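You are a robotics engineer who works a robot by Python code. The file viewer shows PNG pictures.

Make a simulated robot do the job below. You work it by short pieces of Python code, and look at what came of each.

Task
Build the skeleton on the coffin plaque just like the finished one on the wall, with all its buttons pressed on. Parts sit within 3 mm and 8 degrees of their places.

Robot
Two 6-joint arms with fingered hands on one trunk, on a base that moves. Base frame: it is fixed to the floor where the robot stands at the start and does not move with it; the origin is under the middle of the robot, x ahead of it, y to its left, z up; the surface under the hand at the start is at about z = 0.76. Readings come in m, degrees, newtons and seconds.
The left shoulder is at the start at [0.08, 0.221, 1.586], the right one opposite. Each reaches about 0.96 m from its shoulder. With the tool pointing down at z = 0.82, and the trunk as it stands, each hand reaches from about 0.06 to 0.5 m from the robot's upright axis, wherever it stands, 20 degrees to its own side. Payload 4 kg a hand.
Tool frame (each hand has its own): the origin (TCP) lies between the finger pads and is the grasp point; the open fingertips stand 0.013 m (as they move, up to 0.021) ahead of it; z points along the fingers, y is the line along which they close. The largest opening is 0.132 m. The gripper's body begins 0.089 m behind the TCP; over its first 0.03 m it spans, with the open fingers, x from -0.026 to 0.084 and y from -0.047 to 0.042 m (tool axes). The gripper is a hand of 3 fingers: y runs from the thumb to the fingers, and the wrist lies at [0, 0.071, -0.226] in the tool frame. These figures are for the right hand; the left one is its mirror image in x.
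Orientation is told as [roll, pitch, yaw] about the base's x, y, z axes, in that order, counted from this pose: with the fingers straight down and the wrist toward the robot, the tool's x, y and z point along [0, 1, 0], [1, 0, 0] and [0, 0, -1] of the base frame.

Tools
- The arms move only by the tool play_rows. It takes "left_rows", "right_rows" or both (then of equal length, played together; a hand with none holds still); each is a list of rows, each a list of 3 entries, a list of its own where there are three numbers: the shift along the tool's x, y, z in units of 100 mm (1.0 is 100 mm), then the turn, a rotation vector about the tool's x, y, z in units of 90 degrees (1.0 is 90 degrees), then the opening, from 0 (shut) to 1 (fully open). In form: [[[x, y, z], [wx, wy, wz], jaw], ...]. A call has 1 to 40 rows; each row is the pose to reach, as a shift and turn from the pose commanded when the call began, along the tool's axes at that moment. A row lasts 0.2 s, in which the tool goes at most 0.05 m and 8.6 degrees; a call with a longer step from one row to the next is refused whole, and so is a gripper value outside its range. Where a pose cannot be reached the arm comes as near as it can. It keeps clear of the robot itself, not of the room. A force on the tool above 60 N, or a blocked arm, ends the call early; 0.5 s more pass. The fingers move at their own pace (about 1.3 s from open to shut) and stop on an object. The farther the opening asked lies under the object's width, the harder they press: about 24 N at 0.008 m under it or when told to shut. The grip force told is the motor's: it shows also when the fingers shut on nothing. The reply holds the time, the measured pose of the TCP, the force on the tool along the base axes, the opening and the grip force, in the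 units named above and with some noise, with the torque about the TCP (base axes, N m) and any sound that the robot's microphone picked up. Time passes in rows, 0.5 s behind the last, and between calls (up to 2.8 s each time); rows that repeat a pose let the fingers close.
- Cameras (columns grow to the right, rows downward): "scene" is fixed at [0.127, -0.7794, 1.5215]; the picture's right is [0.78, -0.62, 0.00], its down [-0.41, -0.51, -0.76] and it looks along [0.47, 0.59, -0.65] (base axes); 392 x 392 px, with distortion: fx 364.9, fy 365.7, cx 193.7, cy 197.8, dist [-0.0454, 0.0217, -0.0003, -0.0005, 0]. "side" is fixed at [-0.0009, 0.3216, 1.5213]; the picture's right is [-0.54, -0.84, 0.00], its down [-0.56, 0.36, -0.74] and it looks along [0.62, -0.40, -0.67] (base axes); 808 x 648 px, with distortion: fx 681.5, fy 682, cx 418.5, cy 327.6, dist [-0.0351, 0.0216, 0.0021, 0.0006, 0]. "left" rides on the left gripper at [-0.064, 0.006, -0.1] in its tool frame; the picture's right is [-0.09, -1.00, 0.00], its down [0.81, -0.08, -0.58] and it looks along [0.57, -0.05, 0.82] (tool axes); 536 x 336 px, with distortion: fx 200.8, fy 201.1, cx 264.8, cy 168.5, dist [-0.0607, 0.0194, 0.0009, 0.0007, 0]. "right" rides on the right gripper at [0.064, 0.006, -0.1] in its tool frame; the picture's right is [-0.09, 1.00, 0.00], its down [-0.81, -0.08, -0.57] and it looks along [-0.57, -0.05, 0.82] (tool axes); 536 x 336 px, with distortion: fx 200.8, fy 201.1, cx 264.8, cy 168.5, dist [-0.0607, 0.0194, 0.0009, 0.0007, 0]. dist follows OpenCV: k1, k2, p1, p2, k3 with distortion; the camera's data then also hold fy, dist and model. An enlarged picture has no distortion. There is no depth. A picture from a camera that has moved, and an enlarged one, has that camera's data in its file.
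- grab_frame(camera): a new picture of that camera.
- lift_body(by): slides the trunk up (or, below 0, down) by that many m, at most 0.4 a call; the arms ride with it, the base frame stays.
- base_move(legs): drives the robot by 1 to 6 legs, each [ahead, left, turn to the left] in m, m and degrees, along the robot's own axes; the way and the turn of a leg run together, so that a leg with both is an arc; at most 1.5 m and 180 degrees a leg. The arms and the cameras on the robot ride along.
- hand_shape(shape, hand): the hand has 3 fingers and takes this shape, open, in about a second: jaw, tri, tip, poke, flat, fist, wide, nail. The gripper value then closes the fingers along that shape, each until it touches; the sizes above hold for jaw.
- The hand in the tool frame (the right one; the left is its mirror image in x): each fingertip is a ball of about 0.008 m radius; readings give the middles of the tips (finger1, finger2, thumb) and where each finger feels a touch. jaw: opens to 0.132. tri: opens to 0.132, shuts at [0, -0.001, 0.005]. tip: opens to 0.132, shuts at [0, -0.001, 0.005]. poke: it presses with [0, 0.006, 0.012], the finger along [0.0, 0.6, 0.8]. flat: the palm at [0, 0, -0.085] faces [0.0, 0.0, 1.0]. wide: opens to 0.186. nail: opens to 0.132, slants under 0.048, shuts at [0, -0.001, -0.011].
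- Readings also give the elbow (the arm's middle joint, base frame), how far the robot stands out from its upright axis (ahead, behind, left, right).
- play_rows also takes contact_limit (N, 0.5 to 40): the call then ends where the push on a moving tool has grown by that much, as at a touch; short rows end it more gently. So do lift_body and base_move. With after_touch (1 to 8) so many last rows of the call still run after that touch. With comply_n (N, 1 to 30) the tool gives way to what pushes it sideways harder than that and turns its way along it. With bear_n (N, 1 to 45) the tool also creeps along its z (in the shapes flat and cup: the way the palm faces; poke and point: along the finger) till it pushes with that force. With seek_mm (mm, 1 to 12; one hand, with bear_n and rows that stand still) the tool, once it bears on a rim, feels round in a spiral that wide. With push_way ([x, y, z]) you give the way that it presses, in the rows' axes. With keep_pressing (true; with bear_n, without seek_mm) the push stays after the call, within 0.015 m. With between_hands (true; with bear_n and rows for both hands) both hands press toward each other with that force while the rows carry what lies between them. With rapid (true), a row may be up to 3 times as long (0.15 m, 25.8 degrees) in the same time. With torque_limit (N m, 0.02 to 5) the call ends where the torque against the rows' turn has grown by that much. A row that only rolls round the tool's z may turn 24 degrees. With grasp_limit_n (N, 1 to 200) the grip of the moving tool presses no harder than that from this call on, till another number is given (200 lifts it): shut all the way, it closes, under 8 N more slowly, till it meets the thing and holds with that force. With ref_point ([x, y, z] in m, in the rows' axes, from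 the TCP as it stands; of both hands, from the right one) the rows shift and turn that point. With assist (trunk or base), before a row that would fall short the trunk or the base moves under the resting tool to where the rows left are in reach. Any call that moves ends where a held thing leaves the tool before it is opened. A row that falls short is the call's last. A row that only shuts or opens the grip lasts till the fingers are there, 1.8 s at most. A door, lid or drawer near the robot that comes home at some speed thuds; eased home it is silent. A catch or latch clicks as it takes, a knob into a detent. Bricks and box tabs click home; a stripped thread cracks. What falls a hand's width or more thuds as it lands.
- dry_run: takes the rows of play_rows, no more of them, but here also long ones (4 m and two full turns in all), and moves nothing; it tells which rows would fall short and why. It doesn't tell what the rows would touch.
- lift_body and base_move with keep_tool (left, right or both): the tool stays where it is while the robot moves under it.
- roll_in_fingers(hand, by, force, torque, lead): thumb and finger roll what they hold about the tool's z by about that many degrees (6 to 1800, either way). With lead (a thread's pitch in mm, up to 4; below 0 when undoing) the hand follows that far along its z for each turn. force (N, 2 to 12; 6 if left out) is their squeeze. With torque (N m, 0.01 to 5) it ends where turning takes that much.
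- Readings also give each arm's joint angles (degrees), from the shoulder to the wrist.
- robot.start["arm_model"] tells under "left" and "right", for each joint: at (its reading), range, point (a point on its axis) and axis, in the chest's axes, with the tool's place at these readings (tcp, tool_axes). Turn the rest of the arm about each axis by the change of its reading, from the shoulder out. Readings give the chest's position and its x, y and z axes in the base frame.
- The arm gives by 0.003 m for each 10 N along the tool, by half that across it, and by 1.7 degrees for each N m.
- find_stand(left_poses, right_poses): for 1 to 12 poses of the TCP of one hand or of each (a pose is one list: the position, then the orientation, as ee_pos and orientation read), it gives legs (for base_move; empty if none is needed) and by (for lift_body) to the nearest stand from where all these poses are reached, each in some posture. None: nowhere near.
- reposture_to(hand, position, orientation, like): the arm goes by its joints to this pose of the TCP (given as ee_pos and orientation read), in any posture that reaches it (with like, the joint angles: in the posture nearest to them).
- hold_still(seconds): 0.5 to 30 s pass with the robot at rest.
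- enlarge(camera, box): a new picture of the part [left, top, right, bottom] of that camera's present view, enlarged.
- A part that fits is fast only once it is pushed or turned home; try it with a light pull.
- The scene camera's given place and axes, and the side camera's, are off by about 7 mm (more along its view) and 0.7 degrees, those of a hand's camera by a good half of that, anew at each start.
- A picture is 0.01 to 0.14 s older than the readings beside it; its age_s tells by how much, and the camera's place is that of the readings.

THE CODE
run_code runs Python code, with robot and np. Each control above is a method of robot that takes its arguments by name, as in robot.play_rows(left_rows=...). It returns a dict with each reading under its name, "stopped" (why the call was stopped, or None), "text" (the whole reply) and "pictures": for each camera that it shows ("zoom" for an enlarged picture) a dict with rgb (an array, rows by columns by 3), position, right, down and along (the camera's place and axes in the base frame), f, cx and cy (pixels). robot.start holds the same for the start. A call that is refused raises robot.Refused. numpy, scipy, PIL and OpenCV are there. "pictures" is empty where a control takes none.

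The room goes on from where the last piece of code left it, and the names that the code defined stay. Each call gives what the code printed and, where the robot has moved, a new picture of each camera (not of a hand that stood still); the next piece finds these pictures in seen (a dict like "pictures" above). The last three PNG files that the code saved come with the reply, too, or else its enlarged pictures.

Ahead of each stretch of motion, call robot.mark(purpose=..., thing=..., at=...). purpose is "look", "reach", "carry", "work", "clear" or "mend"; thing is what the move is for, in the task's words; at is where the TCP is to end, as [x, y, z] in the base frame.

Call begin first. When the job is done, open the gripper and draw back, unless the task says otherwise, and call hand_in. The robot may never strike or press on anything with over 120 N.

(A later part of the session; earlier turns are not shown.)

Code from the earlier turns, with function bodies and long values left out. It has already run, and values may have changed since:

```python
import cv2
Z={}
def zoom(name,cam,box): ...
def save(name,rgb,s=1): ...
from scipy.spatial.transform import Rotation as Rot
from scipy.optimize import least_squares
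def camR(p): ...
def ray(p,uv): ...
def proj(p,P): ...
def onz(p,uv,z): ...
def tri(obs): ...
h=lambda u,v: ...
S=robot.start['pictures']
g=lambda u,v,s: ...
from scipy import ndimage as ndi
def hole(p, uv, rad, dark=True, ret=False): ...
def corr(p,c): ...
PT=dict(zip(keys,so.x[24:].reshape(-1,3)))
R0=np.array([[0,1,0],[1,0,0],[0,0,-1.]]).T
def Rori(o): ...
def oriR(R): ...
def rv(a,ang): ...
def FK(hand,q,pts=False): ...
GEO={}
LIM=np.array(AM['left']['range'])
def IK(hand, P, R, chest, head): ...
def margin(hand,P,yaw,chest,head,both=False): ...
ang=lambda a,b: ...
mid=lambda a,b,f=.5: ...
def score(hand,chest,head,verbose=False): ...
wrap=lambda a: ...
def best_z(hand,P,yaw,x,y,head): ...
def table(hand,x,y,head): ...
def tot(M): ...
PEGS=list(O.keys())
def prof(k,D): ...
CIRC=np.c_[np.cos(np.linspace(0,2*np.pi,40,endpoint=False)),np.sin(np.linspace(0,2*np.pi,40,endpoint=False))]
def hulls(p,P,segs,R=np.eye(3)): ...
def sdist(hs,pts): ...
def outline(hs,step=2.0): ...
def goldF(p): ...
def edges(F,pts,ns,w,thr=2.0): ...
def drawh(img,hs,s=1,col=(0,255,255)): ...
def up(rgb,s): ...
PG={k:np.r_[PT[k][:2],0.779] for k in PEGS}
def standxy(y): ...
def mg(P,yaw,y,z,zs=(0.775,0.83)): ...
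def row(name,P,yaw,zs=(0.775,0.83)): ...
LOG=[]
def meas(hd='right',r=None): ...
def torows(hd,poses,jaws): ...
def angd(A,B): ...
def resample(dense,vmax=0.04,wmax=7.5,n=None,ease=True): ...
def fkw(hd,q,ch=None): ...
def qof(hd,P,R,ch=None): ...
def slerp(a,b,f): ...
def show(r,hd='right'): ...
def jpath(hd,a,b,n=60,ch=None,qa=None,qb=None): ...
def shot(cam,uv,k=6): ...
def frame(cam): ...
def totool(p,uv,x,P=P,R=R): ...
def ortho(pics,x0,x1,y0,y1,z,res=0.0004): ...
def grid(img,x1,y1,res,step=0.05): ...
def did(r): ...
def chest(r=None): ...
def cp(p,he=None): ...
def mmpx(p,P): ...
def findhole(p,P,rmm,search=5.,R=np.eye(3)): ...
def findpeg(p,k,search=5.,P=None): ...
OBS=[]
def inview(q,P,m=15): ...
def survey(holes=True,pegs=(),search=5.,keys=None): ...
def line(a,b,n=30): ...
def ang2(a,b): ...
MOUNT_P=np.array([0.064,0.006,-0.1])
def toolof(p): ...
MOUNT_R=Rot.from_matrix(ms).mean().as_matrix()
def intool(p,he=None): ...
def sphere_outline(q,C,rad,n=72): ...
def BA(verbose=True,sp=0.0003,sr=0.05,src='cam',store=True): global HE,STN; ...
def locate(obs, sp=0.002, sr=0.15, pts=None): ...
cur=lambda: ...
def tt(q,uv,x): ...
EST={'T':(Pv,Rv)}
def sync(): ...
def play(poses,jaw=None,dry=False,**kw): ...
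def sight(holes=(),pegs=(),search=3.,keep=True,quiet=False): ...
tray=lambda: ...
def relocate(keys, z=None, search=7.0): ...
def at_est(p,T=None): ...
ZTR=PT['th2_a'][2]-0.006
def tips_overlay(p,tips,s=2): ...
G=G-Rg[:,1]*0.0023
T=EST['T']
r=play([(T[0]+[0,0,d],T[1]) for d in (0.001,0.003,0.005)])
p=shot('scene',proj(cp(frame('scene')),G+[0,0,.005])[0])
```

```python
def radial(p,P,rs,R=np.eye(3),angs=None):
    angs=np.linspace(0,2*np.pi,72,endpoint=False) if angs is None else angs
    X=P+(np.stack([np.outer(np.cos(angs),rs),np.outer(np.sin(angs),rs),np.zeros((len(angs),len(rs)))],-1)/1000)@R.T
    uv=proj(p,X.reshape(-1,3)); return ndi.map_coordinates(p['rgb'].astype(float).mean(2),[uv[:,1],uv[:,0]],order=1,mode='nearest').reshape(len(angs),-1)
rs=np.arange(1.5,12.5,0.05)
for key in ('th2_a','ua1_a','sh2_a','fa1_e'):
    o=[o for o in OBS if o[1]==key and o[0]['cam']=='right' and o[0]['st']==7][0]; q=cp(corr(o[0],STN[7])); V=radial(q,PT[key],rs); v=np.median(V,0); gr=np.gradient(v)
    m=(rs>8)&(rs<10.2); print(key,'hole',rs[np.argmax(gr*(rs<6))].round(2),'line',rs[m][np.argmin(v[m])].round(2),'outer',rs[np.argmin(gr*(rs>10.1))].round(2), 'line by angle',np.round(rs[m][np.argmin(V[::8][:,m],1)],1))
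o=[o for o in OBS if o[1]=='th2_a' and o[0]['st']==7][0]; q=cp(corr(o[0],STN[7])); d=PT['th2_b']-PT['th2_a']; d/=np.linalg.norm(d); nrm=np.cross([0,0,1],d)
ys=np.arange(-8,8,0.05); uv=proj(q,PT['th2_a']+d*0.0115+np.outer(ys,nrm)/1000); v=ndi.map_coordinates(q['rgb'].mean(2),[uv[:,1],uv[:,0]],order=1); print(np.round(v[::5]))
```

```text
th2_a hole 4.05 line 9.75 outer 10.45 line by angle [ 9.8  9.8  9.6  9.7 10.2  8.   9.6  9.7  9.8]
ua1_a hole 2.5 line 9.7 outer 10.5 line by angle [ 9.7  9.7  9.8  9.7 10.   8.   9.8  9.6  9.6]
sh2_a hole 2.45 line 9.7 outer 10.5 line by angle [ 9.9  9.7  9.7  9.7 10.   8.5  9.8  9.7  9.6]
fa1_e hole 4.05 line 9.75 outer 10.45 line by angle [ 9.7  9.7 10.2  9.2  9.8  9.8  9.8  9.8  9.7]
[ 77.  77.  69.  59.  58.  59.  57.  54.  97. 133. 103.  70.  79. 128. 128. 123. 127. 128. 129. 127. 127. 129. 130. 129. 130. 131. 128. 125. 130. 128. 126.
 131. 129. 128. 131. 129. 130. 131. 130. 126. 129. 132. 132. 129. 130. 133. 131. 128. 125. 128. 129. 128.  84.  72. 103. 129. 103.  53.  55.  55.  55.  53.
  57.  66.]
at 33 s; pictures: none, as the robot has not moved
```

```python
def arc(c,r,a0,a1,step=0.7):
    t=np.radians(np.linspace(a0,a1,max(3,int(np.radians(a1-a0)*r/step)),endpoint=(a1-a0)<360)); n=np.c_[np.cos(t),np.sin(t)]; return np.array(c)+n*r,n
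def seg(a,b,step=0.8):
    a,b=np.array(a,float),np.array(b,float); L=np.linalg.norm(b-a); d=(b-a)/L; t=np.linspace(0,L,int(L/step)+1); return a+np.outer(t,d),np.tile([d[1],-d[0]],(len(t),1))
def model(items):
    P=np.vstack([i[1][0] for i in items]); N=np.vstack([i[1][1] for i in items]); K=np.concatenate([np.full(len(i[1][0]),i[0]) for i in items])
    return dict(P=np.c_[P,np.zeros(len(P))]/1000,N=np.c_[N,np.zeros(len(P))],K=K)
def bone(L,rh,end,sw=5.22):
    it=[(0,arc((0,0),rh,0,360,0.45)),(0,arc((L,0),rh,0,360,0.45)),(1,arc((0,0),9.72,45,315)),(1,seg((10,sw),(L-10,sw))),(1,seg((10,-sw),(L-10,-sw)))] if sw else [(0,arc((0,0),rh,0,360,0.45)),(0,arc((L,0),rh,0,360,0.45)),(1,arc((0,0),9.72,45,315))]
    it+=[(1,arc((L,0),9.72,55,135)),(1,arc((L,0),9.72,225,305))] if end else [(1,arc((L,0),9.72,-135,135))]
    m=model(it); m['holes']=np.array([[0,0,0],[L,0,0]])/1000; m['rh']=rh; return m
MOD={'th':bone(72,4.05,False),'ua':bone(52,2.5,False),'sh':bone(62,2.5,True,0),'fa':bone(44,4.05,True,0)}
def featpts(q,G,M,T,w):
    X=T[0]+M['P']@T[1].T; N=M['N']@T[1].T; t=np.arange(-w-0.6,w+0.61,0.04)
    uv=proj(q,(X[:,None]+N[:,None]*t[None,:,None]/1000).reshape(-1,3)).reshape(len(X),-1,2); Hh,W=G.shape[:2]
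    ins=((uv[...,0]>1)&(uv[...,0]<W-2)&(uv[...,1]>1)&(uv[...,1]<Hh-2)).all(1)
    V=ndi.map_coordinates(G,[uv[...,1],uv[...,0]],order=1,mode='nearest'); Vs=ndi.gaussian_filter1d(V,2,axis=1); k=11
    L=np.log(Vs+8); rid=np.minimum(np.roll(L,k,1),np.roll(L,-k,1))-L; rid=ndi.gaussian_filter1d(0.5*rid+0.5*(0.5*(np.roll(L,k,1)+np.roll(L,-k,1))-L),1.5,axis=1)
    ed=ndi.gaussian_filter1d(V,3,axis=1,order=1)*8/(Vs.max(1,keepdims=True)+8)
    Sg=np.where((M['K']==1)[:,None],rid,ed*np.where(M['K']==2,-1,1)[:,None]); Sg[:,:15]=-1; Sg[:,-15:]=-1
    i=np.argmax(Sg,1); rr=np.arange(len(X)); ok=ins&(Sg[rr,i]>0.13)&(i>15)&(i<len(t)-16)&(Vs.max(1)>55)
    j=np.clip(i,1,len(t)-2); a,b,c=Sg[rr,j-1],Sg[rr,j],Sg[rr,j+1]; tt_=t[j]+0.5*(a-c)/np.minimum(a-2*b+c,-1e-9)*0.04
    e=proj(q,X+N*tt_[:,None]/1000); tg_=proj(q,X+np.cross(T[1][:,2],N)*1e-4)-proj(q,X); n2=np.c_[tg_[:,1],-tg_[:,0]]; n2/=np.linalg.norm(n2,axis=1)[:,None]
    return np.where(ok)[0],e[ok],n2[ok]
def fitpose(M,qs,T,ws=(1.2,0.8,0.5,0.35),prior=(0.003,8),verbose=True):
    Gs=[q['rgb'].astype(float).mean(2) for q in qs]; c0=M['holes'].mean(0); T0=T
    mk=lambda x:(lambda R:(T0[0]+T0[1]@c0+x[:3]-R@c0,R))(Rot.from_rotvec(x[3:]).as_matrix()@T0[1]); x=np.zeros(6)
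    for w in ws:
        F=[featpts(q,G,M,mk(x),w) for q,G in zip(qs,Gs)]
        def res(x):
            T=mk(x); return np.concatenate([((proj(q,T[0]+M['P'][i]@T[1].T)-e)*n).sum(1)/0.5 for q,(i,e,n) in zip(qs,F) if len(i)]+[x[:3]/prior[0],x[3:]/np.radians(prior[1])])
        so=least_squares(res,x,x_scale=0.001,loss='cauchy',f_scale=2.0); x=so.x
    e=np.abs(so.fun[:-6])*0.5; sdv=np.sqrt(np.diag(np.linalg.inv(so.jac.T@so.jac)))
    if verbose: print('fit n',len(e),'inl',round((e<1).mean(),2),'med',round(np.median(e),2),'sd mm',np.round(sdv[:3]*1000,2),'deg',np.round(np.degrees(sdv[3:]),2))
    return mk(x)
def draw_model(q,M,T,s=1):
    img=up(q['rgb'],s)
    for u,v in (proj(q,T[0]+M['P']@T[1].T)+.5)*s-.5:
        if abs(u)<5000 and abs(v)<5000: cv2.circle(img,(int(round(u)),int(round(v))),1,(0,255,255),-1)
    return img
def align(M,pts):
    # rigid pose of model holes onto 3D points, face up along 'up'
    return None
def pose_from(M,pts,upv):
    a,b=M['holes'][0],M['holes'][1]; ex=pts[1]-pts[0]; ex/=np.linalg.norm(ex); ez=upv-ex*(ex@upv); ez/=np.linalg.norm(ez); Rw=np.c_[ex,np.cross(ez,ex),ez]
    mx=(b-a)/np.linalg.norm(b-a); R=Rw@np.c_[mx,np.cross([0,0,1],mx),[0,0,1]].T
    return (pts[0]+pts[1])/2-R@((a+b)/2),R
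def inhand(M,T,search=4.,extra=(),save_to='a',ws=(0.8,0.5,0.35)):
    # T: guess of the part's pose in the tool frame
    f=frame('right'); fq=intool(f); pts=[];qs=[]
    for hp_ in M['holes']:
        X=T[0]+T[1]@hp_; p=shot('right',proj(fq,X)[0]); pt=dict(p); pt['position']=MOUNT_P.copy(); pt['right'],pt['down'],pt['along']=MOUNT_R.T
        m=findhole(pt,X,M['rh'],search,T[1]) if search else None; q=intool(p); qs.append(q)
        if m is None: pts.append(X); print('hole not found') if search else None
        else:
            o,d=ray(q,m['uv']); pts.append(o+d*((X-o)@T[1][:,2])/(d@T[1][:,2]))
    for e_ in extra: qs.append(intool(shot('right',proj(fq,T[0]+T[1]@np.array(e_))[0])))
    if search: T=pose_from(M,pts,T[1][:,2])
    T=fitpose(M,qs,T,ws)
    c=T[0]+T[1]@M['holes'].mean(0); print('centre in tool',np.round(c*1000,2),'up in tool (deg)',np.round(np.degrees(T[1][:2,2]),2),'axis',round(np.degrees(np.arctan2(T[1][1,0],T[1][0,0])),2))
    if save_to:
        ims=[draw_model(q,M,T) for q in qs[:4]]; ims=[im[:330] for im in ims]
        if len(ims)%2: ims.append(ims[0]*0)
        save(save_to,np.vstack([np.hstack(ims[i:i+2]) for i in range(0,len(ims),2)]))
    return T
UPT=np.array([0,0,-1.])
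M=MOD['th']; TH=pose_from(M,[np.array([0.036,-0.004,-0.0044]),np.array([-0.036,0.,-0.0044])],UPT)
TH=inhand(M,TH)
```

```text
hole not found
hole not found
fit n 118 inl 0.55 med 0.78 sd mm [0.06 0.03 0.18] deg [0.37 0.19 0.05]
centre in tool [-0.36 -2.5  -3.62] up in tool (deg) [2.17 0.2 ] axis 179.52
at 33 s; pictures: a.png
```

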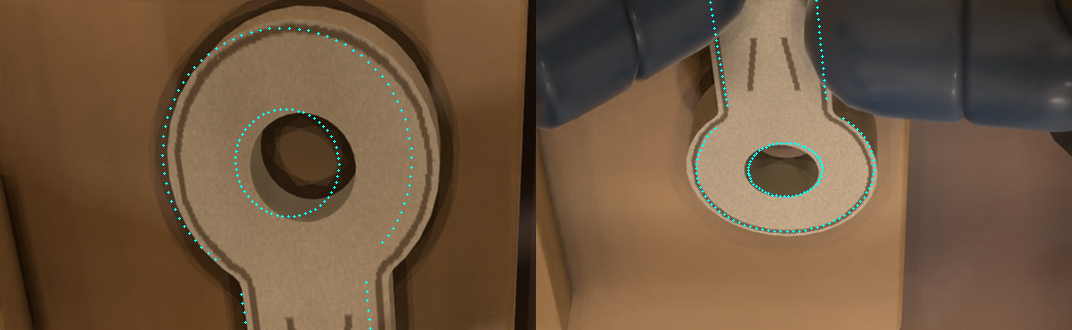

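```python
def coarse(q,X,rmm,search,R):
    uv=proj(q,X)[0]; s=mmpx(q,X); ring=lambda r:proj(q,X+np.c_[CIRC*r/1000,np.zeros(40)]@R.T)-uv
    G=ndi.gaussian_filter(q['rgb'].astype(float).mean(2),1); n=int(search/s); stp=max(1,n//25); du,dv=np.meshgrid(np.arange(-n,n+1,stp),np.arange(-n,n+1,stp)); C=np.c_[du.ravel(),dv.ravel()]+uv
    val=lambda r:ndi.map_coordinates(G,[(C[:,1,None]+ring(r)[:,1]),(C[:,0,None]+ring(r)[:,0])],order=1,mode='nearest')
    sc=val(rmm+0.6).mean(1)+0.5*val(rmm+2).mean(1)-val(rmm-0.6).mean(1)-0.5*val(rmm*.4).mean(1); return C[np.argmax(sc)],sc.max()
def inhand(M,T,search=4.,extra=(),save_to='a',ws=(1.0,0.7,0.5,0.35),tf=None,quiet=False):
    tf=tf or intool
    f=frame('right'); fq=tf(f); pts=[];qs=[]
    for hp_ in M['holes']:
        X=T[0]+T[1]@hp_; q=tf(shot('right',proj(fq,X)[0])); qs.append(q)
        if search:
            uv,sc=coarse(q,X,M['rh'],search,T[1])
            if sc<15: print('weak hole',sc); pts.append(X); continue
            o,d=ray(q,uv); pts.append(o+d*((X-o)@T[1][:,2])/(d@T[1][:,2]))
    for e_ in list(extra)+list(M.get('extra',())): qs.append(tf(shot('right',proj(fq,T[0]+T[1]@np.array(e_))[0])))
    if search: T=pose_from(M,pts,T[1][:,2])
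    T=fitpose(M,qs,T,ws,verbose=not quiet)
    c=T[0]+T[1]@M['holes'].mean(0)
    if not quiet: print('centre',np.round(c*1000,2),'up (deg)',np.round(np.degrees(T[1][:2,2]),2),'axis',round(np.degrees(np.arctan2(T[1][1,0],T[1][0,0])),2))
    if save_to:
        ims=[draw_model(q,M,T)[:330,:530] for q in qs[:4]]; ims=[np.pad(im,((0,330-im.shape[0]),(0,530-im.shape[1]),(0,0))) for im in ims]
        if len(ims)%2: ims.append(ims[0]*0)
        save(save_to,np.vstack([np.hstack(ims[i:i+2]) for i in range(0,len(ims),2)]))
    return T
TH=inhand(M,TH)
```

```text
fit n 264 inl 0.91 med 0.28 sd mm [0.02 0.01 0.04] deg [0.13 0.04 0.01]
centre [-0.24 -2.05 -4.79] up (deg) [ 0.79 -3.96] axis -179.1
at 33 s; pictures: a.png
```

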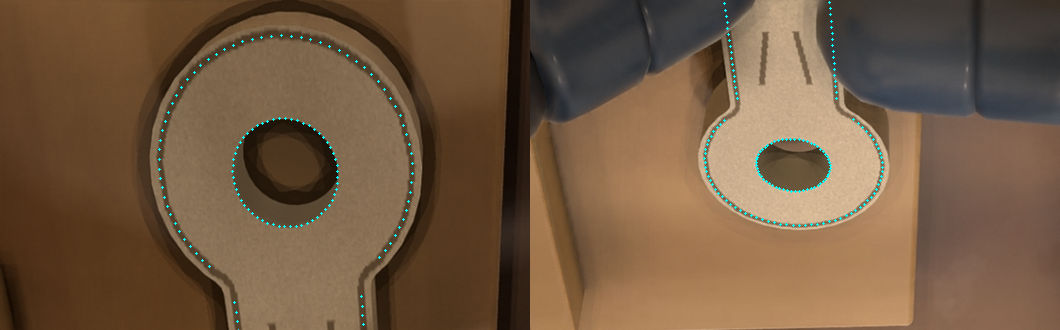

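```python
def yawof(R): return np.degrees(np.arctan2(R[1,1],R[0,1]))
def Rz(a): return rv([0,0,1],np.radians(a))
def azim(P):
    c,hd=chest(); s=c+Rz(hd)@GEO['right']['sh']; return np.degrees(np.arctan2(P[1]-s[1],P[0]-s[0]))
def relieve(P,R,lim=111.):
    q=qof('right',P,R)
    if q is None or q[5]>-lim+8: return R
    q6=q[5]; want=-(lim-8)-8*np.tanh((-q6-(lim-8))/8)
    for i in range(6):
        q=qof('right',P,R); q[5]=want; R=fkw('right',q)[1]
    return R
def qmargin(P,R):
    q=qof('right',P,R)
    if q is None: return -99
    c,hd=chest(); D=IK('right',P,R,c,hd)[1]
    return min(min(min(q[i]-LIM[i,0],LIM[i,1]-q[i]) for i in (0,1,3,4,5,6)),(0.722-D)*1000)
def transit(a,b,zc,up_=0.012,dn=0.012,n=120,bow=0.):
    # rise to zc, go over, sink; corners rounded
    Pa,Pb=a[0],b[0]; ya,yb=yawof(a[1]),yawof(b[1]); da,db=wrap(ya-azim(Pa)),wrap(yb-azim(Pb))
    ta,tb=Rot.from_matrix(Rz(-ya)@a[1]@R0.T).as_rotvec(),Rot.from_matrix(Rz(-yb)@b[1]@R0.T).as_rotvec()
    za,zb=max(zc,Pa[2]),max(zc,Pb[2]); L=np.linalg.norm((Pb-Pa)[:2]); l0,l1=za-Pa[2],zb-Pb[2]; Lm=max(L,abs(db-da)/250,0.02)
    s=np.linspace(-0.03,l0+Lm+l1+0.03,400); ds=s[1]-s[0]
    u=np.clip((s-l0)/Lm,0,1); z=Pa[2]+np.clip(s,0,l0)+(zb-za)*u-np.clip(s-l0-Lm,0,l1)
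    sg=min(0.006,0.3*max(min(x for x in (l0,l1,1) if x>1e-4),0.002))/ds
    u=ndi.gaussian_filter1d(u,sg,mode='nearest'); z=ndi.gaussian_filter1d(z,sg,mode='nearest'); out=[]
    ra,rb=[Rot.from_matrix(relieve(*x).T@x[1]).as_rotvec() for x in (a,b)]
    for ui,zi in list(zip(u,z))[::3]+[(1.,Pb[2])]:
        P=np.r_[(Pa*(1-ui)+Pb*ui)[:2],zi+bow*np.sin(np.pi*ui)**2]; y=da+(db-da)*ui+azim(P)
        R=Rz(y)@Rot.from_rotvec(ta*(1-ui)+tb*ui).as_matrix()@R0
        R=relieve(P,R)@Rot.from_rotvec(ra*max(0,1-ui*6)+rb*max(0,1-(1-ui)*6)).as_matrix(); out.append((P,R))
    return out
def timed(dense,v=0.04,vz=0.012,w=7.5):
    c=np.r_[0,np.cumsum([max(np.linalg.norm((b[0]-a[0])/[v,v,vz]),angd(a[1],b[1])/w,1e-9) for a,b in zip(dense,dense[1:])])]
    n=int(np.ceil(c[-1]+1.2)); wt=np.ones(n)
    if n>=3: wt[0]=.45; wt[-1]=.35
    s=np.cumsum(wt)/wt.sum()*c[-1]; out=[]
    for x in s:
        i=max(1,min(np.searchsorted(c,x-1e-9),len(c)-1)); out.append(slerp(dense[i-1],dense[i],np.clip((x-c[i-1])/(c[i]-c[i-1]),0,1)))
    return out
def check(ps):
    print('rows',len(ps),'margin',round(min(qmargin(*p) for p in ps),1),'end',round(qmargin(*ps[-1]),1),'max tilt',round(max(np.degrees(np.arccos(-p[1][2,2])) for p in ps),1),'|',play(ps[:40],dry=True))
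def seat(M,pegs,ztop):
    # level pose of the part with its holes on the pegs, top face at ztop
    A_=M['holes'][:,:2]; B_=np.array([PG[k][:2] for k in pegs]); a,b=A_-A_.mean(0),B_-B_.mean(0)
    th=np.arctan2((a[:,0]*b[:,1]-a[:,1]*b[:,0]).sum(),(a*b).sum()); R=rv([0,0,1],th)
    return np.r_[B_.mean(0),ztop]-R@M['holes'].mean(0),R
def toolfor(Tp,Th):
    R=Tp[1]@Th[1].T; return Tp[0]-R@Th[0],R
ZP=PG['sp'][2]; PIN=ZP+0.0234
tg=toolfor(seat(M,['hipL','knL'],PIN+0.006+0.012),TH); print(tg[0],oriR(tg[1]))
ps=timed(transit(EST['T'],tg,0.80),v=0.035,vz=0.008); check(ps); print(np.array([p[0] for p in ps]))
```

```text
[ 0.6594 -0.4233  0.8144] [   0.7937    3.9598 -116.4062]
rows 18 margin 14.5 end 15.5 max tilt 4.0 | every row is in reach
[[ 0.5648  0.0347  0.7794]
 [ 0.5648  0.0347  0.7872]
 [ 0.5649  0.0339  0.795 ]
 [ 0.5684  0.0171  0.8006]
 [ 0.5752 -0.0159  0.8016]
 [ 0.582  -0.0489  0.8026]
 [ 0.5889 -0.0819  0.8037]
 [ 0.5957 -0.1148  0.8047]
 [ 0.6025 -0.1478  0.8058]
 [ 0.6093 -0.1808  0.8068]
 [ 0.6161 -0.2138  0.8078]
 [ 0.6229 -0.2468  0.8089]
 [ 0.6297 -0.2798  0.8099]
 [ 0.6366 -0.3128  0.811 ]
 [ 0.6434 -0.3458  0.812 ]
 [ 0.6502 -0.3788  0.813 ]
 [ 0.657  -0.4118  0.8141]
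 [ 0.6594 -0.4233  0.8144]]
at 33 s; pictures: scene, side
```

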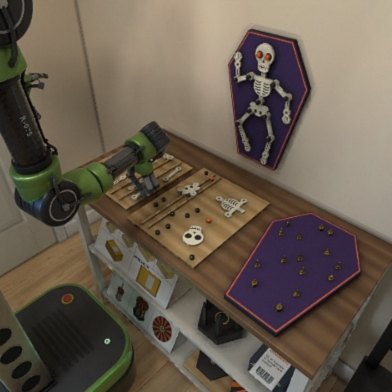

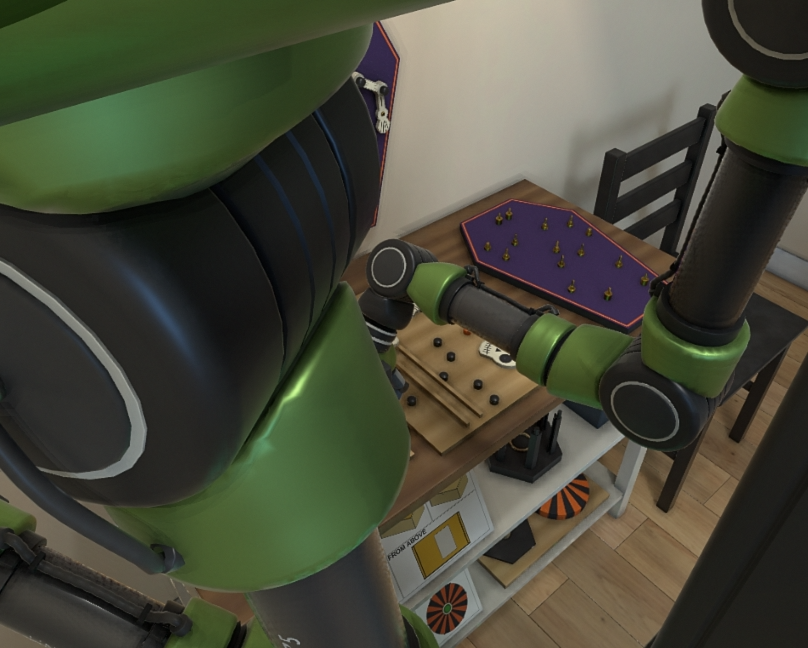

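```python
robot.mark(purpose='carry',thing='thigh bone',at=[0.659,-0.423,0.784])
r=play(ps); print(r['right_fingertips'])
ob=sight(pegs=PEGS,search=6)
TH=inhand(M,TH,search=2)
p=shot('scene',proj(cp(frame('scene')),EST['T'][0]-[0,0,.01])[0]); save('c',p['rgb'],2)
```

```text
t 36.8 stop None pos [0.6606, -0.4246, 0.8175] ori [0.8, 4.0, -116.2] F [0.3, 0.7, -0.7] open 0.0054 grip 3.1 chest 1.4108
   > right_touch: [-, [-0.0155, 0.0041, -0.0041], [-0.0017, -0.0093, -0.0034]]
   > right joints allow a turn about the tool's z of: [90.0, -30.0]
[[0.0117, 0.0093, -0.0125], [-0.0125, 0.0097, -0.0113], [0.0001, -0.0113, -0.0117]]
seen ['elL', 'hipL', 'knR', 'anR'] pose [ 0.6583 -0.423   0.8155] [   0.79    4.15 -116.24] vs est [-1.05  0.3   1.02] err px 2.16
weak hole 6.872286316174993
fit n 81 inl 0.41 med 1.36 sd mm [0.05 0.02 0.14] deg [0.89 0.16 0.07]
centre [-6.41 -4.53  3.6 ] up (deg) [6.7  6.42] axis 178.96
at 37 s; pictures: scene, right, side, a.png, c.png
```

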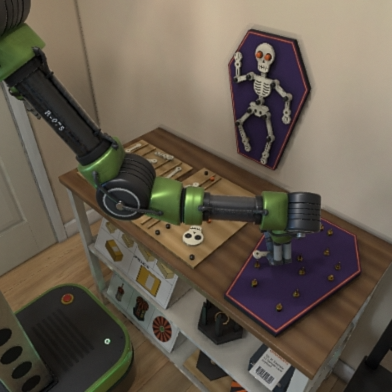

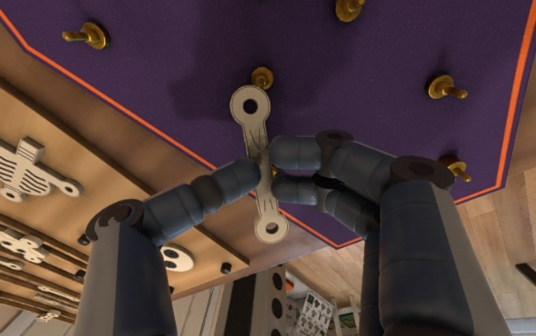

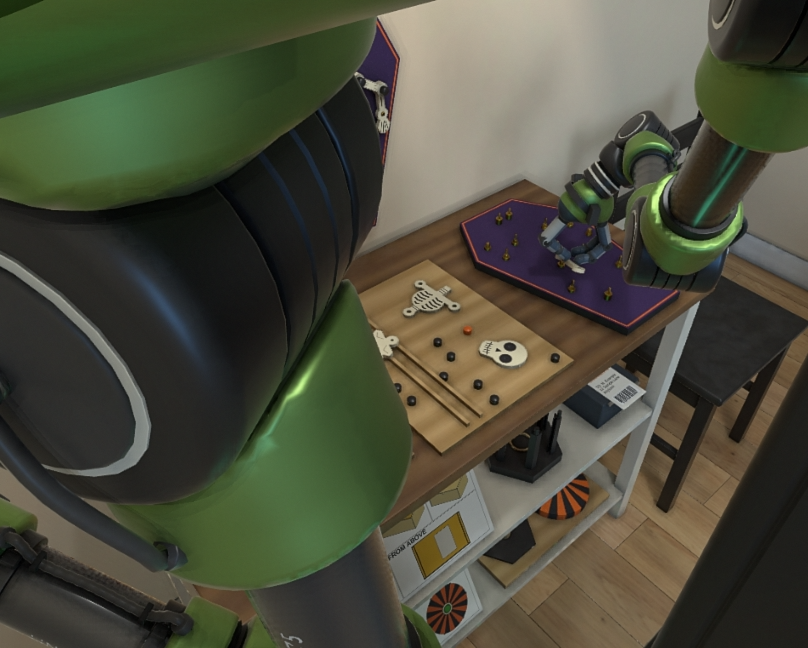

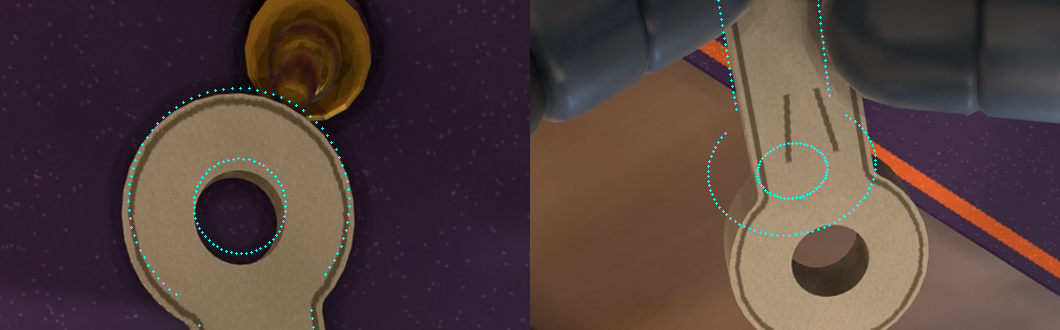

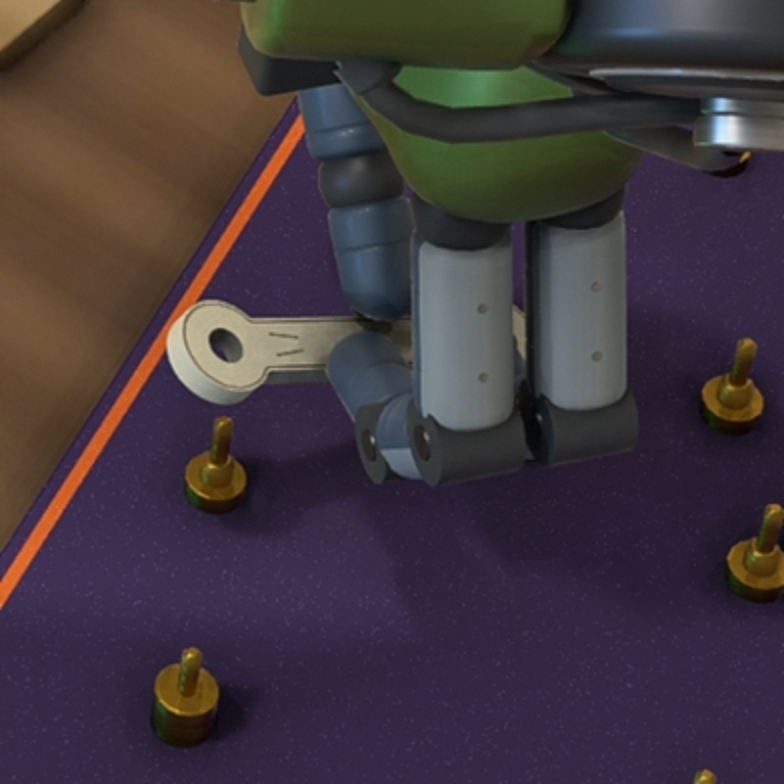

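```python
OBS[:]=[o for o in OBS if not(o[0]['st']==len(LOG) and o[1]=='hipL')]
f=frame('right'); fq=intool(f)
def two_rays(fq,uva,uvb,L,z_at=(-0.006,-0.0048)):
    (o,da),(o,db)=ray(fq,uva),ray(fq,uvb)
    def res(t):
        a,b=o+da*t[0],o+db*t[1]; fr=(z_at[0]-a[0])/(b[0]-a[0]); return [np.linalg.norm(a-b)-L,(a+(b-a)*fr)[2]-z_at[1]]
    t=least_squares(res,[0.1,0.13]).x; return [o+da*t[0],o+db*t[1]]
pts=two_rays(fq,(250,106),(272,228),0.072); print(pts)
TH=inhand(M,pose_from(M,pts,UPT),search=2,ws=(1.2,1.0,0.7,0.5,0.35,0.35))
ob=[o for o in cur()]; EST['T'],c,e=locate(ob); print(EST['T'][0],oriR(EST['T'][1]),e)
def world(TH,T=None):
    T=T or EST['T']; return T[0]+T[1]@TH[0],T[1]@TH[1]
W=world(TH); print([ (W[0]+W[1]@h_-PG[k])*1000 for h_,k in zip(M['holes'],['hipL','knL'])])
p=shot('side',proj(cp(frame('side')),EST['T'][0]-[0,0,.005])[0]); save('b',p['rgb'],1.3)
save('c',tips_overlay(shot('right',(268,165),3),r['right_fingertips']))
```

```text
[array([ 0.029 , -0.0054,  0.0066]), array([-0.0393,  0.0003, -0.0156])]
fit n 276 inl 0.93 med 0.3 sd mm [0.01 0.01 0.04] deg [0.19 0.07 0.07]
centre [-5.64 -2.6  -3.38] up (deg) [20.26 10.87] axis 175.17
[ 0.6584 -0.4229  0.8154] [   0.8412    4.0938 -116.225 ] 0.05561552254778235
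[array([-5.5522,  8.2097, 29.2744]), array([-5.6151, -1.4951, 52.6476])]
at 37 s; pictures: a.png, b.png, c.png
```

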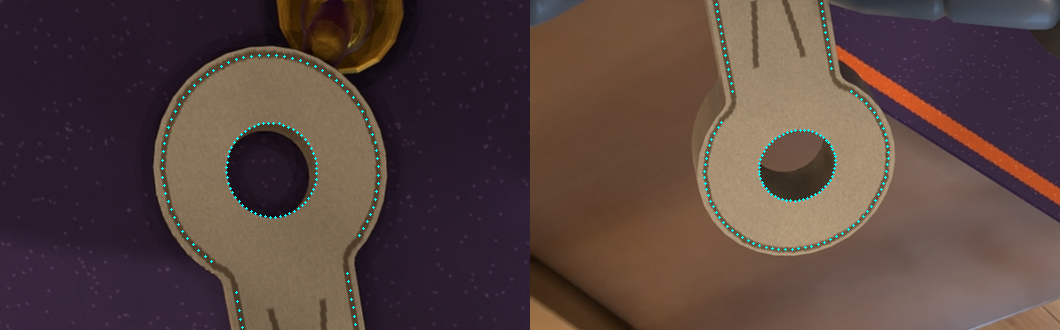

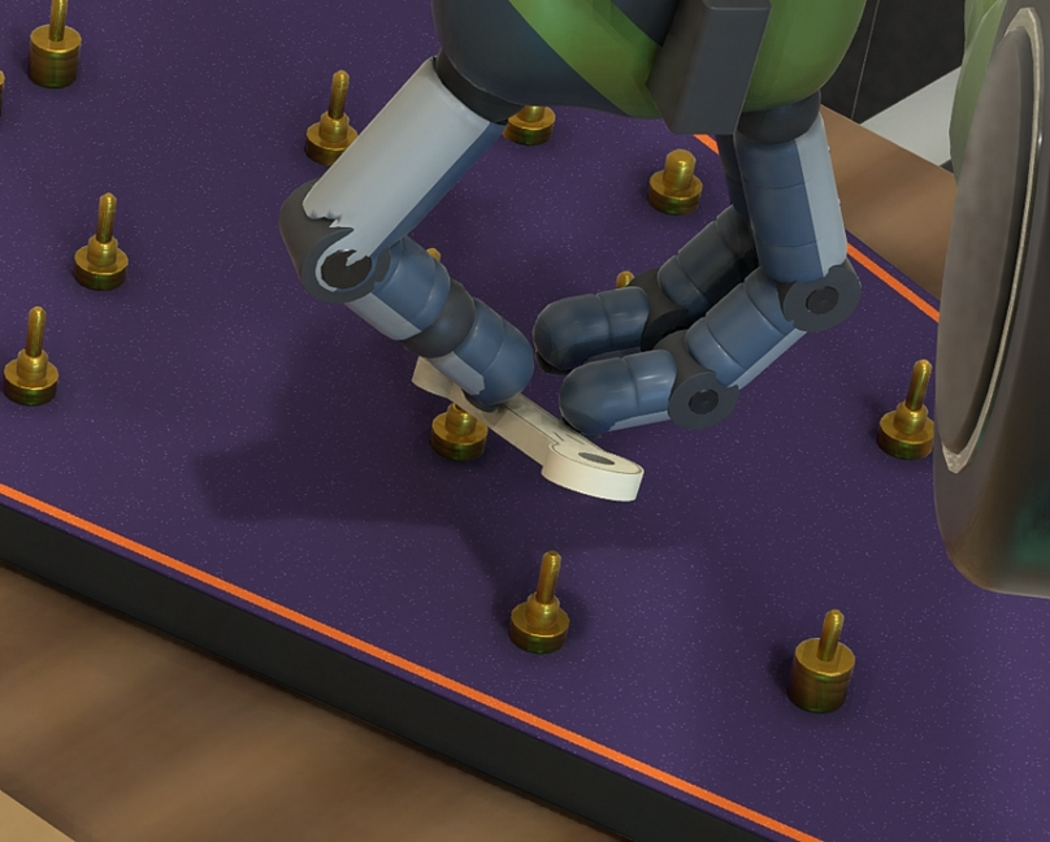

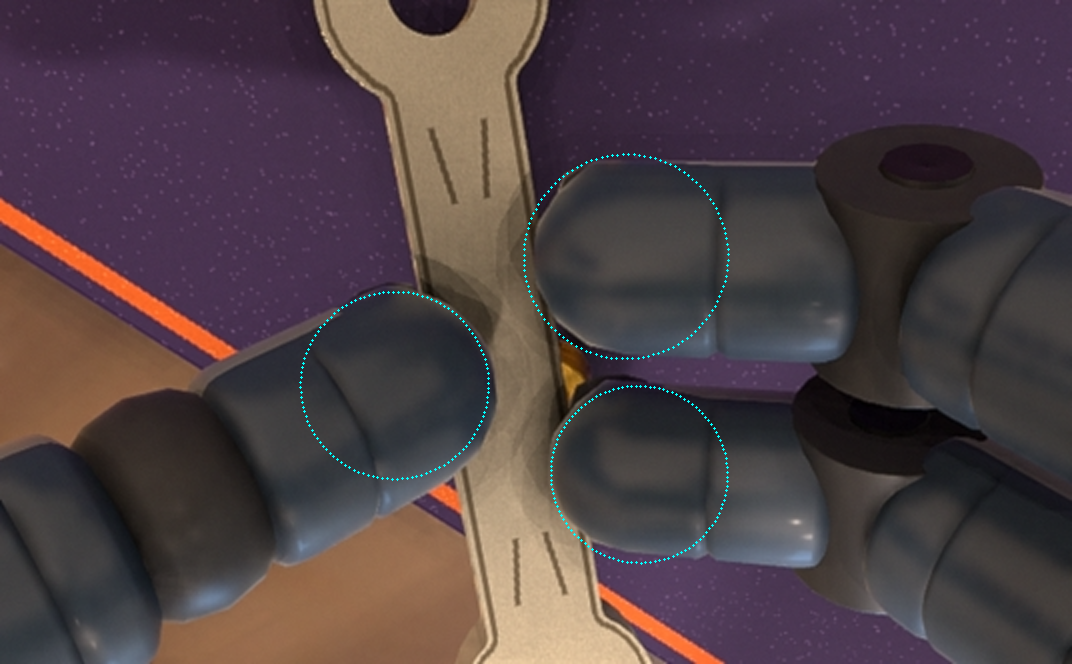

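```python
def ss(x,a,b): x=np.clip((x-a)/(b-a),0,1); return x*x*(3-2*x)
def part_path(TH,Tt,n,M,rot=(0,1),lat=(0,1),ver=(0,1)):
    W=world(TH); c=M['holes'].mean(0); c0,c1=W[0]+W[1]@c,Tt[0]+Tt[1]@c; out=[]
    for s in np.linspace(0,1,n+1)[1:]:
        R=slerp(W,Tt,ss(s,*rot))[1]; C=c0+(c1-c0)*np.array([ss(s,*lat)]*2+[ss(s,*ver)]); out.append(toolfor((C-R@c,R),TH))
    return out
def report(TH,M,pegs):
    W=world(TH); e=[(W[0]+W[1]@(h_-[0,0,.006])-PG[k])*1000 for h_,k in zip(M['holes'],pegs)]
    print('underside holes vs pegs',np.round(e,2).tolist(),'tilt',np.round(np.degrees(W[1][:2,2]),2)); return np.array(e)
pg=['hipL','knL']
ps=part_path(TH,seat(M,pg,PIN+0.006+0.004),8,M,(0,.8),(.15,1),(.45,1)); check(ps); print(oriR(ps[-1][1]))
robot.mark(purpose='carry',thing='thigh bone',at=[0.659,-0.423,0.79])
r=play(ps); print(r['right_fingertips'])
ob=sight(pegs=[k for k in PEGS if k not in pg],search=4)
TH=inhand(M,TH,search=6,ws=(1.2,1.0,0.7,0.5,0.35,0.35)); report(TH,M,pg)
p=shot('side',proj(cp(frame('side')),EST['T'][0]-[0,0,.005])[0]); save('b',p['rgb'])
p=shot('scene',proj(cp(frame('scene')),EST['T'][0]-[0,0,.01])[0]); save('c',p['rgb'],2)
```

```text
rows 8 margin 15.7 end 34.5 max tilt 23.7 | every row is in reach
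[  21.112   -10.9388 -121.9223]
t 38.8 stop None pos [0.6671, -0.4291, 0.8119] ori [21.1, -11.0, -122.2] F [-0.7, 1.5, 0.7] open 0.0056 grip 2.2 chest 1.4107
   > right_touch: [-, [-0.015, 0.0044, -0.0034], [-0.0036, -0.009, -0.002]]
   > right joints allow a turn about the tool's z of: [80.0, -270.0]
[[0.0117, 0.0093, -0.0125], [-0.0113, 0.0106, -0.0099], [0.0, -0.0124, -0.0128]]
seen ['elL', 'sp', 'hipR', 'knR', 'anL'] pose [ 0.666  -0.4275  0.8105] [  21.11  -11.05 -122.22] vs est [ 2.11 -0.09 -0.21] err px 1.06
fit n 42 inl 0.52 med 0.89 sd mm [0.05 0.02 0.14] deg [0.66 0.34 0.32]
centre [-7.8  -0.64 -2.45] up (deg) [30.33  1.52] axis -179.35
underside holes vs pegs [[-4.88, -5.02, 19.54], [0.98, 2.45, 32.75]] tilt [14.08  2.1 ]
at 39 s; pictures: scene, right, side, a.png, b.png, c.png
```

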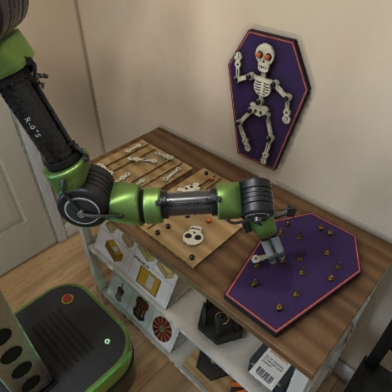

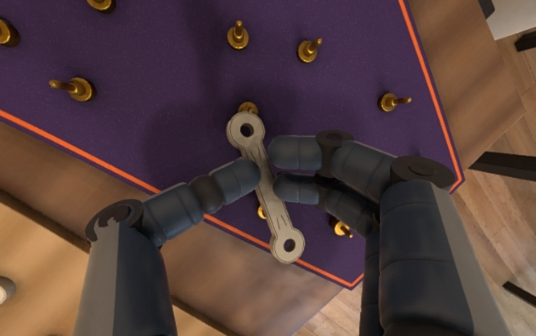

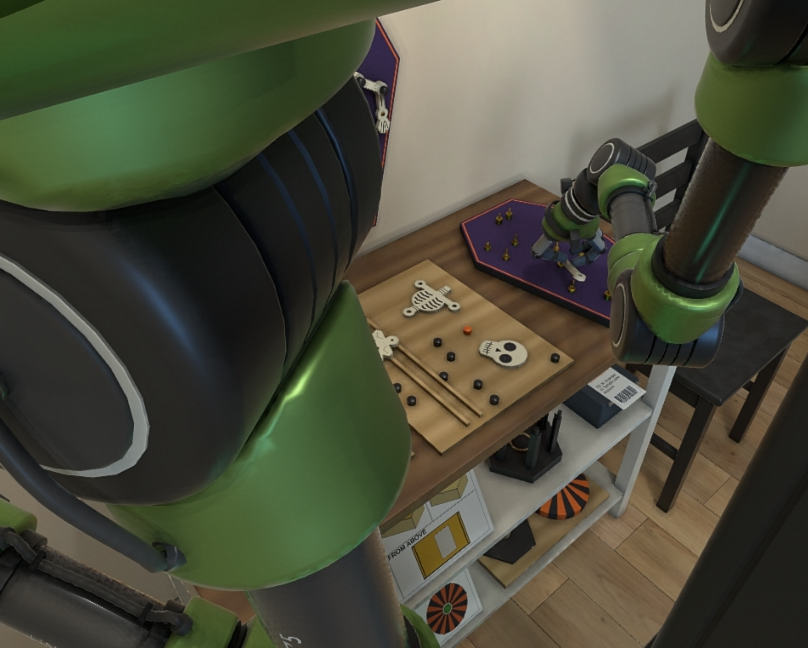

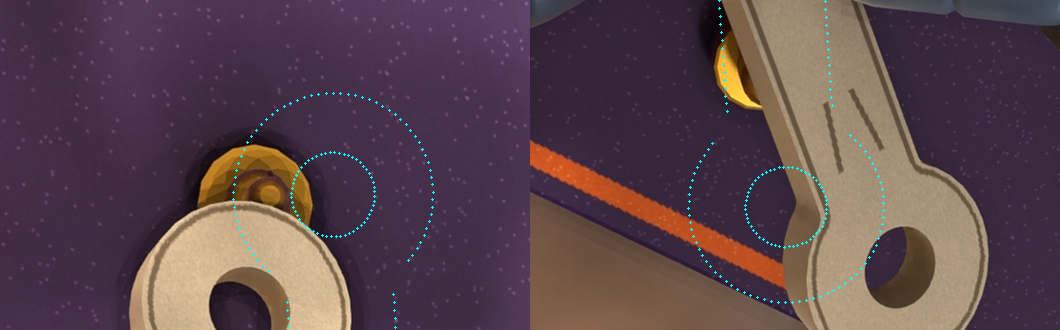

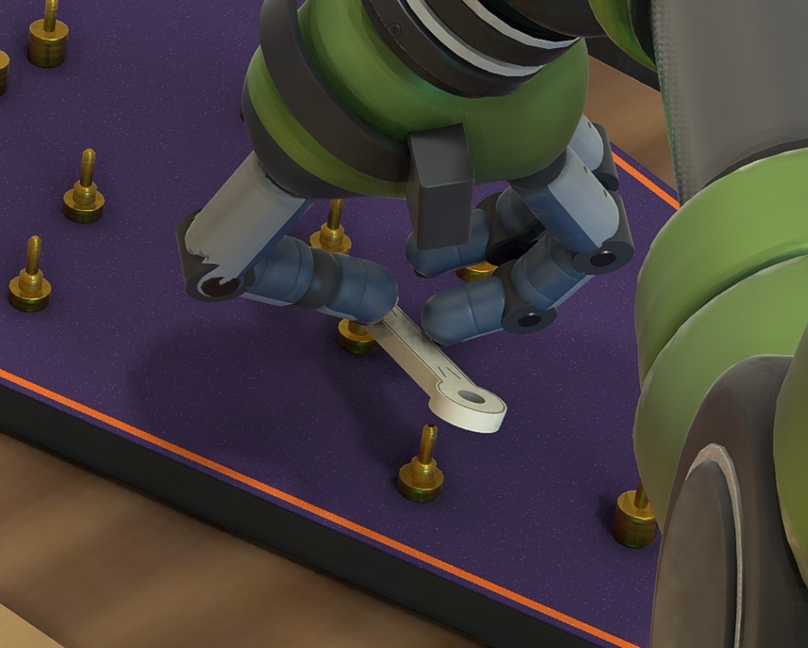

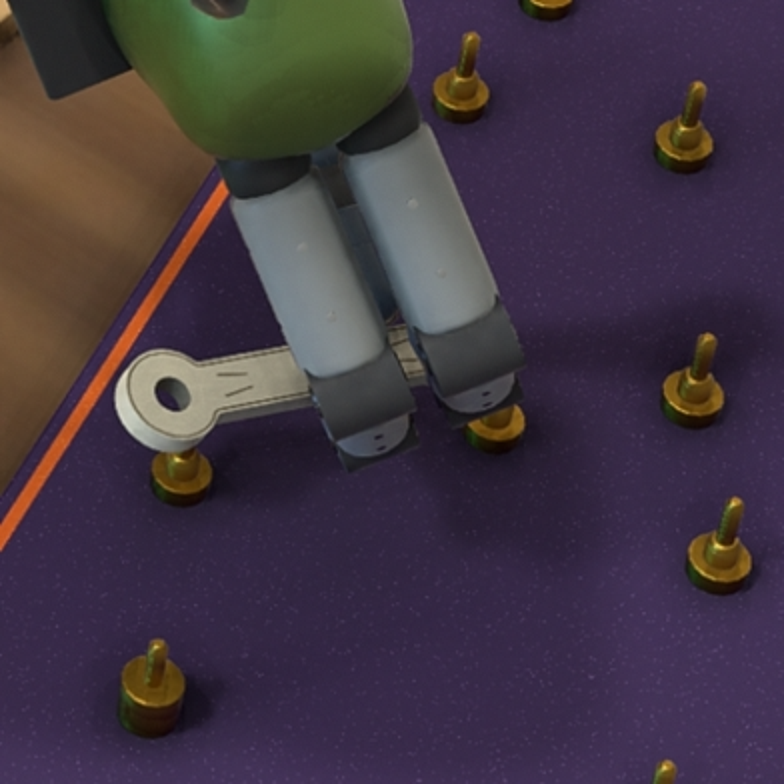

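```python
f=frame('right'); fq=intool(f)
pts=two_rays(fq,(246,130),(289,245),0.072,(-0.008,-0.004)); print(pts)
best=None
for rl in (10,20,30,40):
    upv=Rot.from_rotvec([np.radians(rl),0,0]).apply(UPT)
    T_=inhand(M,pose_from(M,pts,upv),search=2,ws=(1.2,1.0,0.7,0.5,0.35,0.35),save_to=None)
TH=inhand(M,pose_from(M,pts,Rot.from_rotvec([np.radians(25),0,0]).apply(UPT)),search=2,ws=(1.2,1.0,0.7,0.5,0.35,0.35)); report(TH,M,pg)
for c_ in ([-0.015,0.0044,-0.0034],[-0.0036,-0.009,-0.002]): print('contact in part',TH[1].T@(np.array(c_)-TH[0])*1000)
W=world(TH); print(W[0],W[0]+W[1]@M['holes'][1])
pics=[cp(dict(S['side'],cam='side'))]+[cp(Z[n]) for n in ('s_sk','s_rib','side_p1','side_p2')]
im=ortho(pics,0.48,0.95,-0.62,-0.2,0.778,0.0005); save('b',grid(im,0.95,-0.2,0.0005))
```

```text
[array([ 0.0156, -0.0094,  0.0078]), array([-0.0465,  0.0098, -0.0232])]
fit n 280 inl 0.96 med 0.24 sd mm [0.01 0.01 0.03] deg [0.11 0.07 0.05]
centre [-15.67   0.49  -7.29] up (deg) [30.1 24.3] axis 162.68
fit n 280 inl 0.96 med 0.25 sd mm [0.01 0.01 0.03] deg [0.11 0.07 0.05]
centre [-15.67   0.49  -7.3 ] up (deg) [30.1 24.3] axis 162.69
fit n 280 inl 0.96 med 0.25 sd mm [0.01 0.01 0.03] deg [0.1  0.07 0.06]
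centre [-15.67   0.49  -7.3 ] up (deg) [30.1 24.3] axis 162.69
fit n 280 inl 0.96 med 0.24 sd mm [0.01 0.01 0.03] deg [0.1  0.07 0.06]
centre [-15.67   0.49  -7.3 ] up (deg) [30.1 24.3] axis 162.69
fit n 280 inl 0.96 med 0.25 sd mm [0.01 0.01 0.03] deg [0.1  0.07 0.06]
centre [-15.67   0.49  -7.3 ] up (deg) [30.1 24.3] axis 162.69
underside holes vs pegs [[-7.17, 10.47, 22.22], [-10.68, -0.3, 34.13]] tilt [  3.3  -18.89]
contact in part [34.7028  5.3332 -0.8671]
contact in part [20.8133 -5.531  -1.595 ]
[ 0.685  -0.4296  0.8058] [ 0.6176 -0.4074  0.8177]
at 39 s; pictures: a.png, b.png
```

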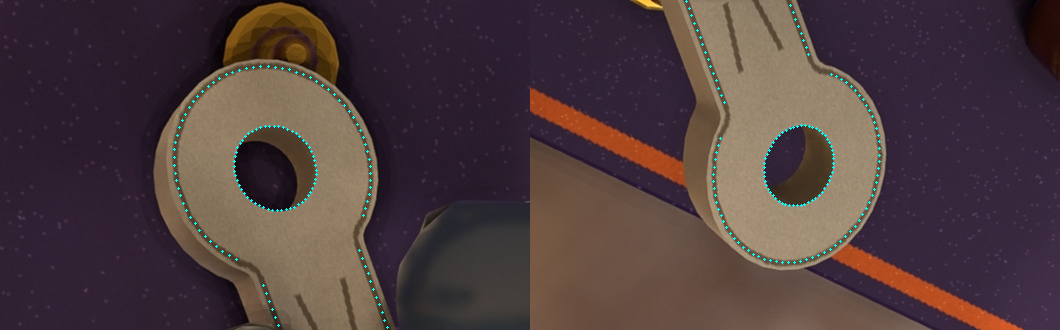

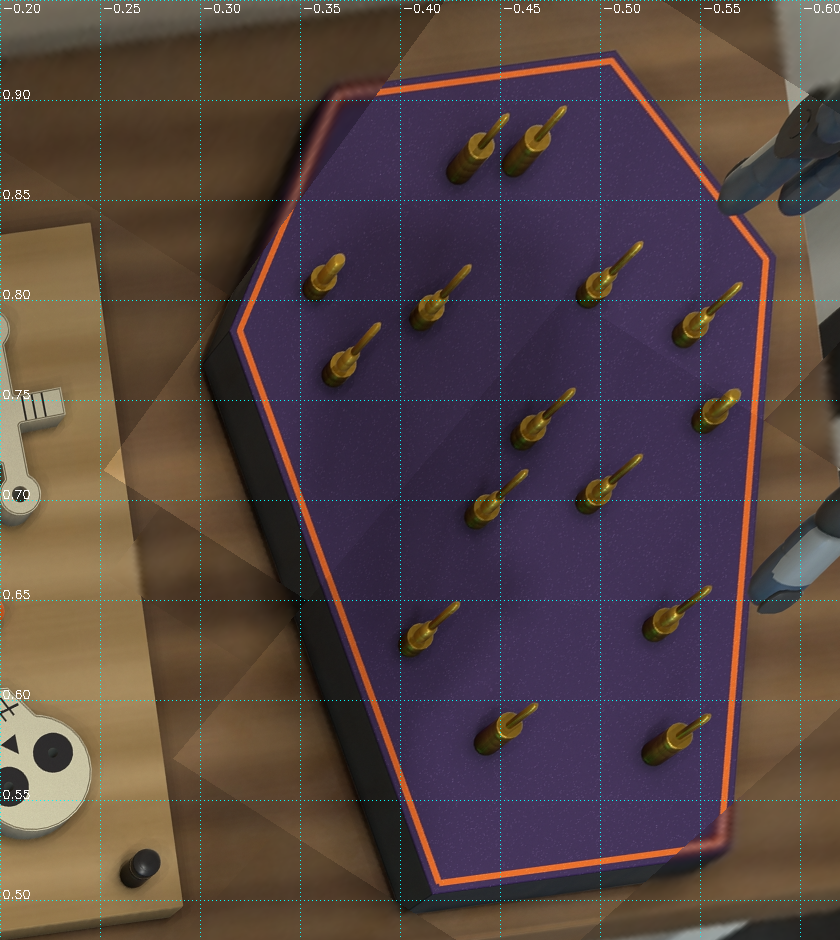

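```python
T=EST['T']; cpt=np.array([-0.009,-0.002,-0.003]); C0=T[0]+T[1]@cpt; print(C0)
C1=np.array([0.711,-0.384,ZP+0.0085]); R1=Rz(12)@T[1]; ps=[]
for s in np.linspace(0,1,8)[1:]:
    R=slerp((C0,T[1]),(C1,R1),ss(s,0,.7))[1]; C=C0+(C1-C0)*np.array([ss(s,0,.65)]*2+[ss(s,.4,1)])+[0,0,0.002*np.sin(np.pi*min(1,s*2))]; ps.append((C-R@cpt,R))
check(ps)
robot.mark(purpose='mend',thing='thigh bone',at=ps[-1][0].round(3).tolist())
r=play(ps+[ps[-1]]*3,[0]*8+[0.022]*2); print(r['right_fingertips'])
p=shot('side',proj(cp(frame('side')),EST['T'][0]-[0,0,.005])[0]); save('b',p['rgb'])
p=shot('scene',proj(cp(frame('scene')),EST['T'][0]-[0,0,.01])[0]); save('c',p['rgb'],2)
```

```text
[ 0.659  -0.4208  0.8097]
rows 7 margin 33.8 end 36.3 max tilt 23.7 | every row is in reach
t 39.9 stop stopped in row 4 (right hand): the held thing left the tool; the commanded pose is now the measured one pos [0.6898, -0.4104, 0.8107] ori [21.3, -11.2, -117.2] F [0.9, 0.3, -0.4] open 0.0 grip 2.1 chest 1.4107
   > right joints allow a turn about the tool's z of: [80.0, -260.0]
   > stopped in row 4 (right hand): the held thing left the tool; the commanded pose is now the measured one
[[0.0119, 0.0058, -0.0113], [-0.0117, 0.005, -0.0107], [0.0, -0.0063, -0.0118]]
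at 40 s; pictures: scene, right, side, b.png, c.png
```

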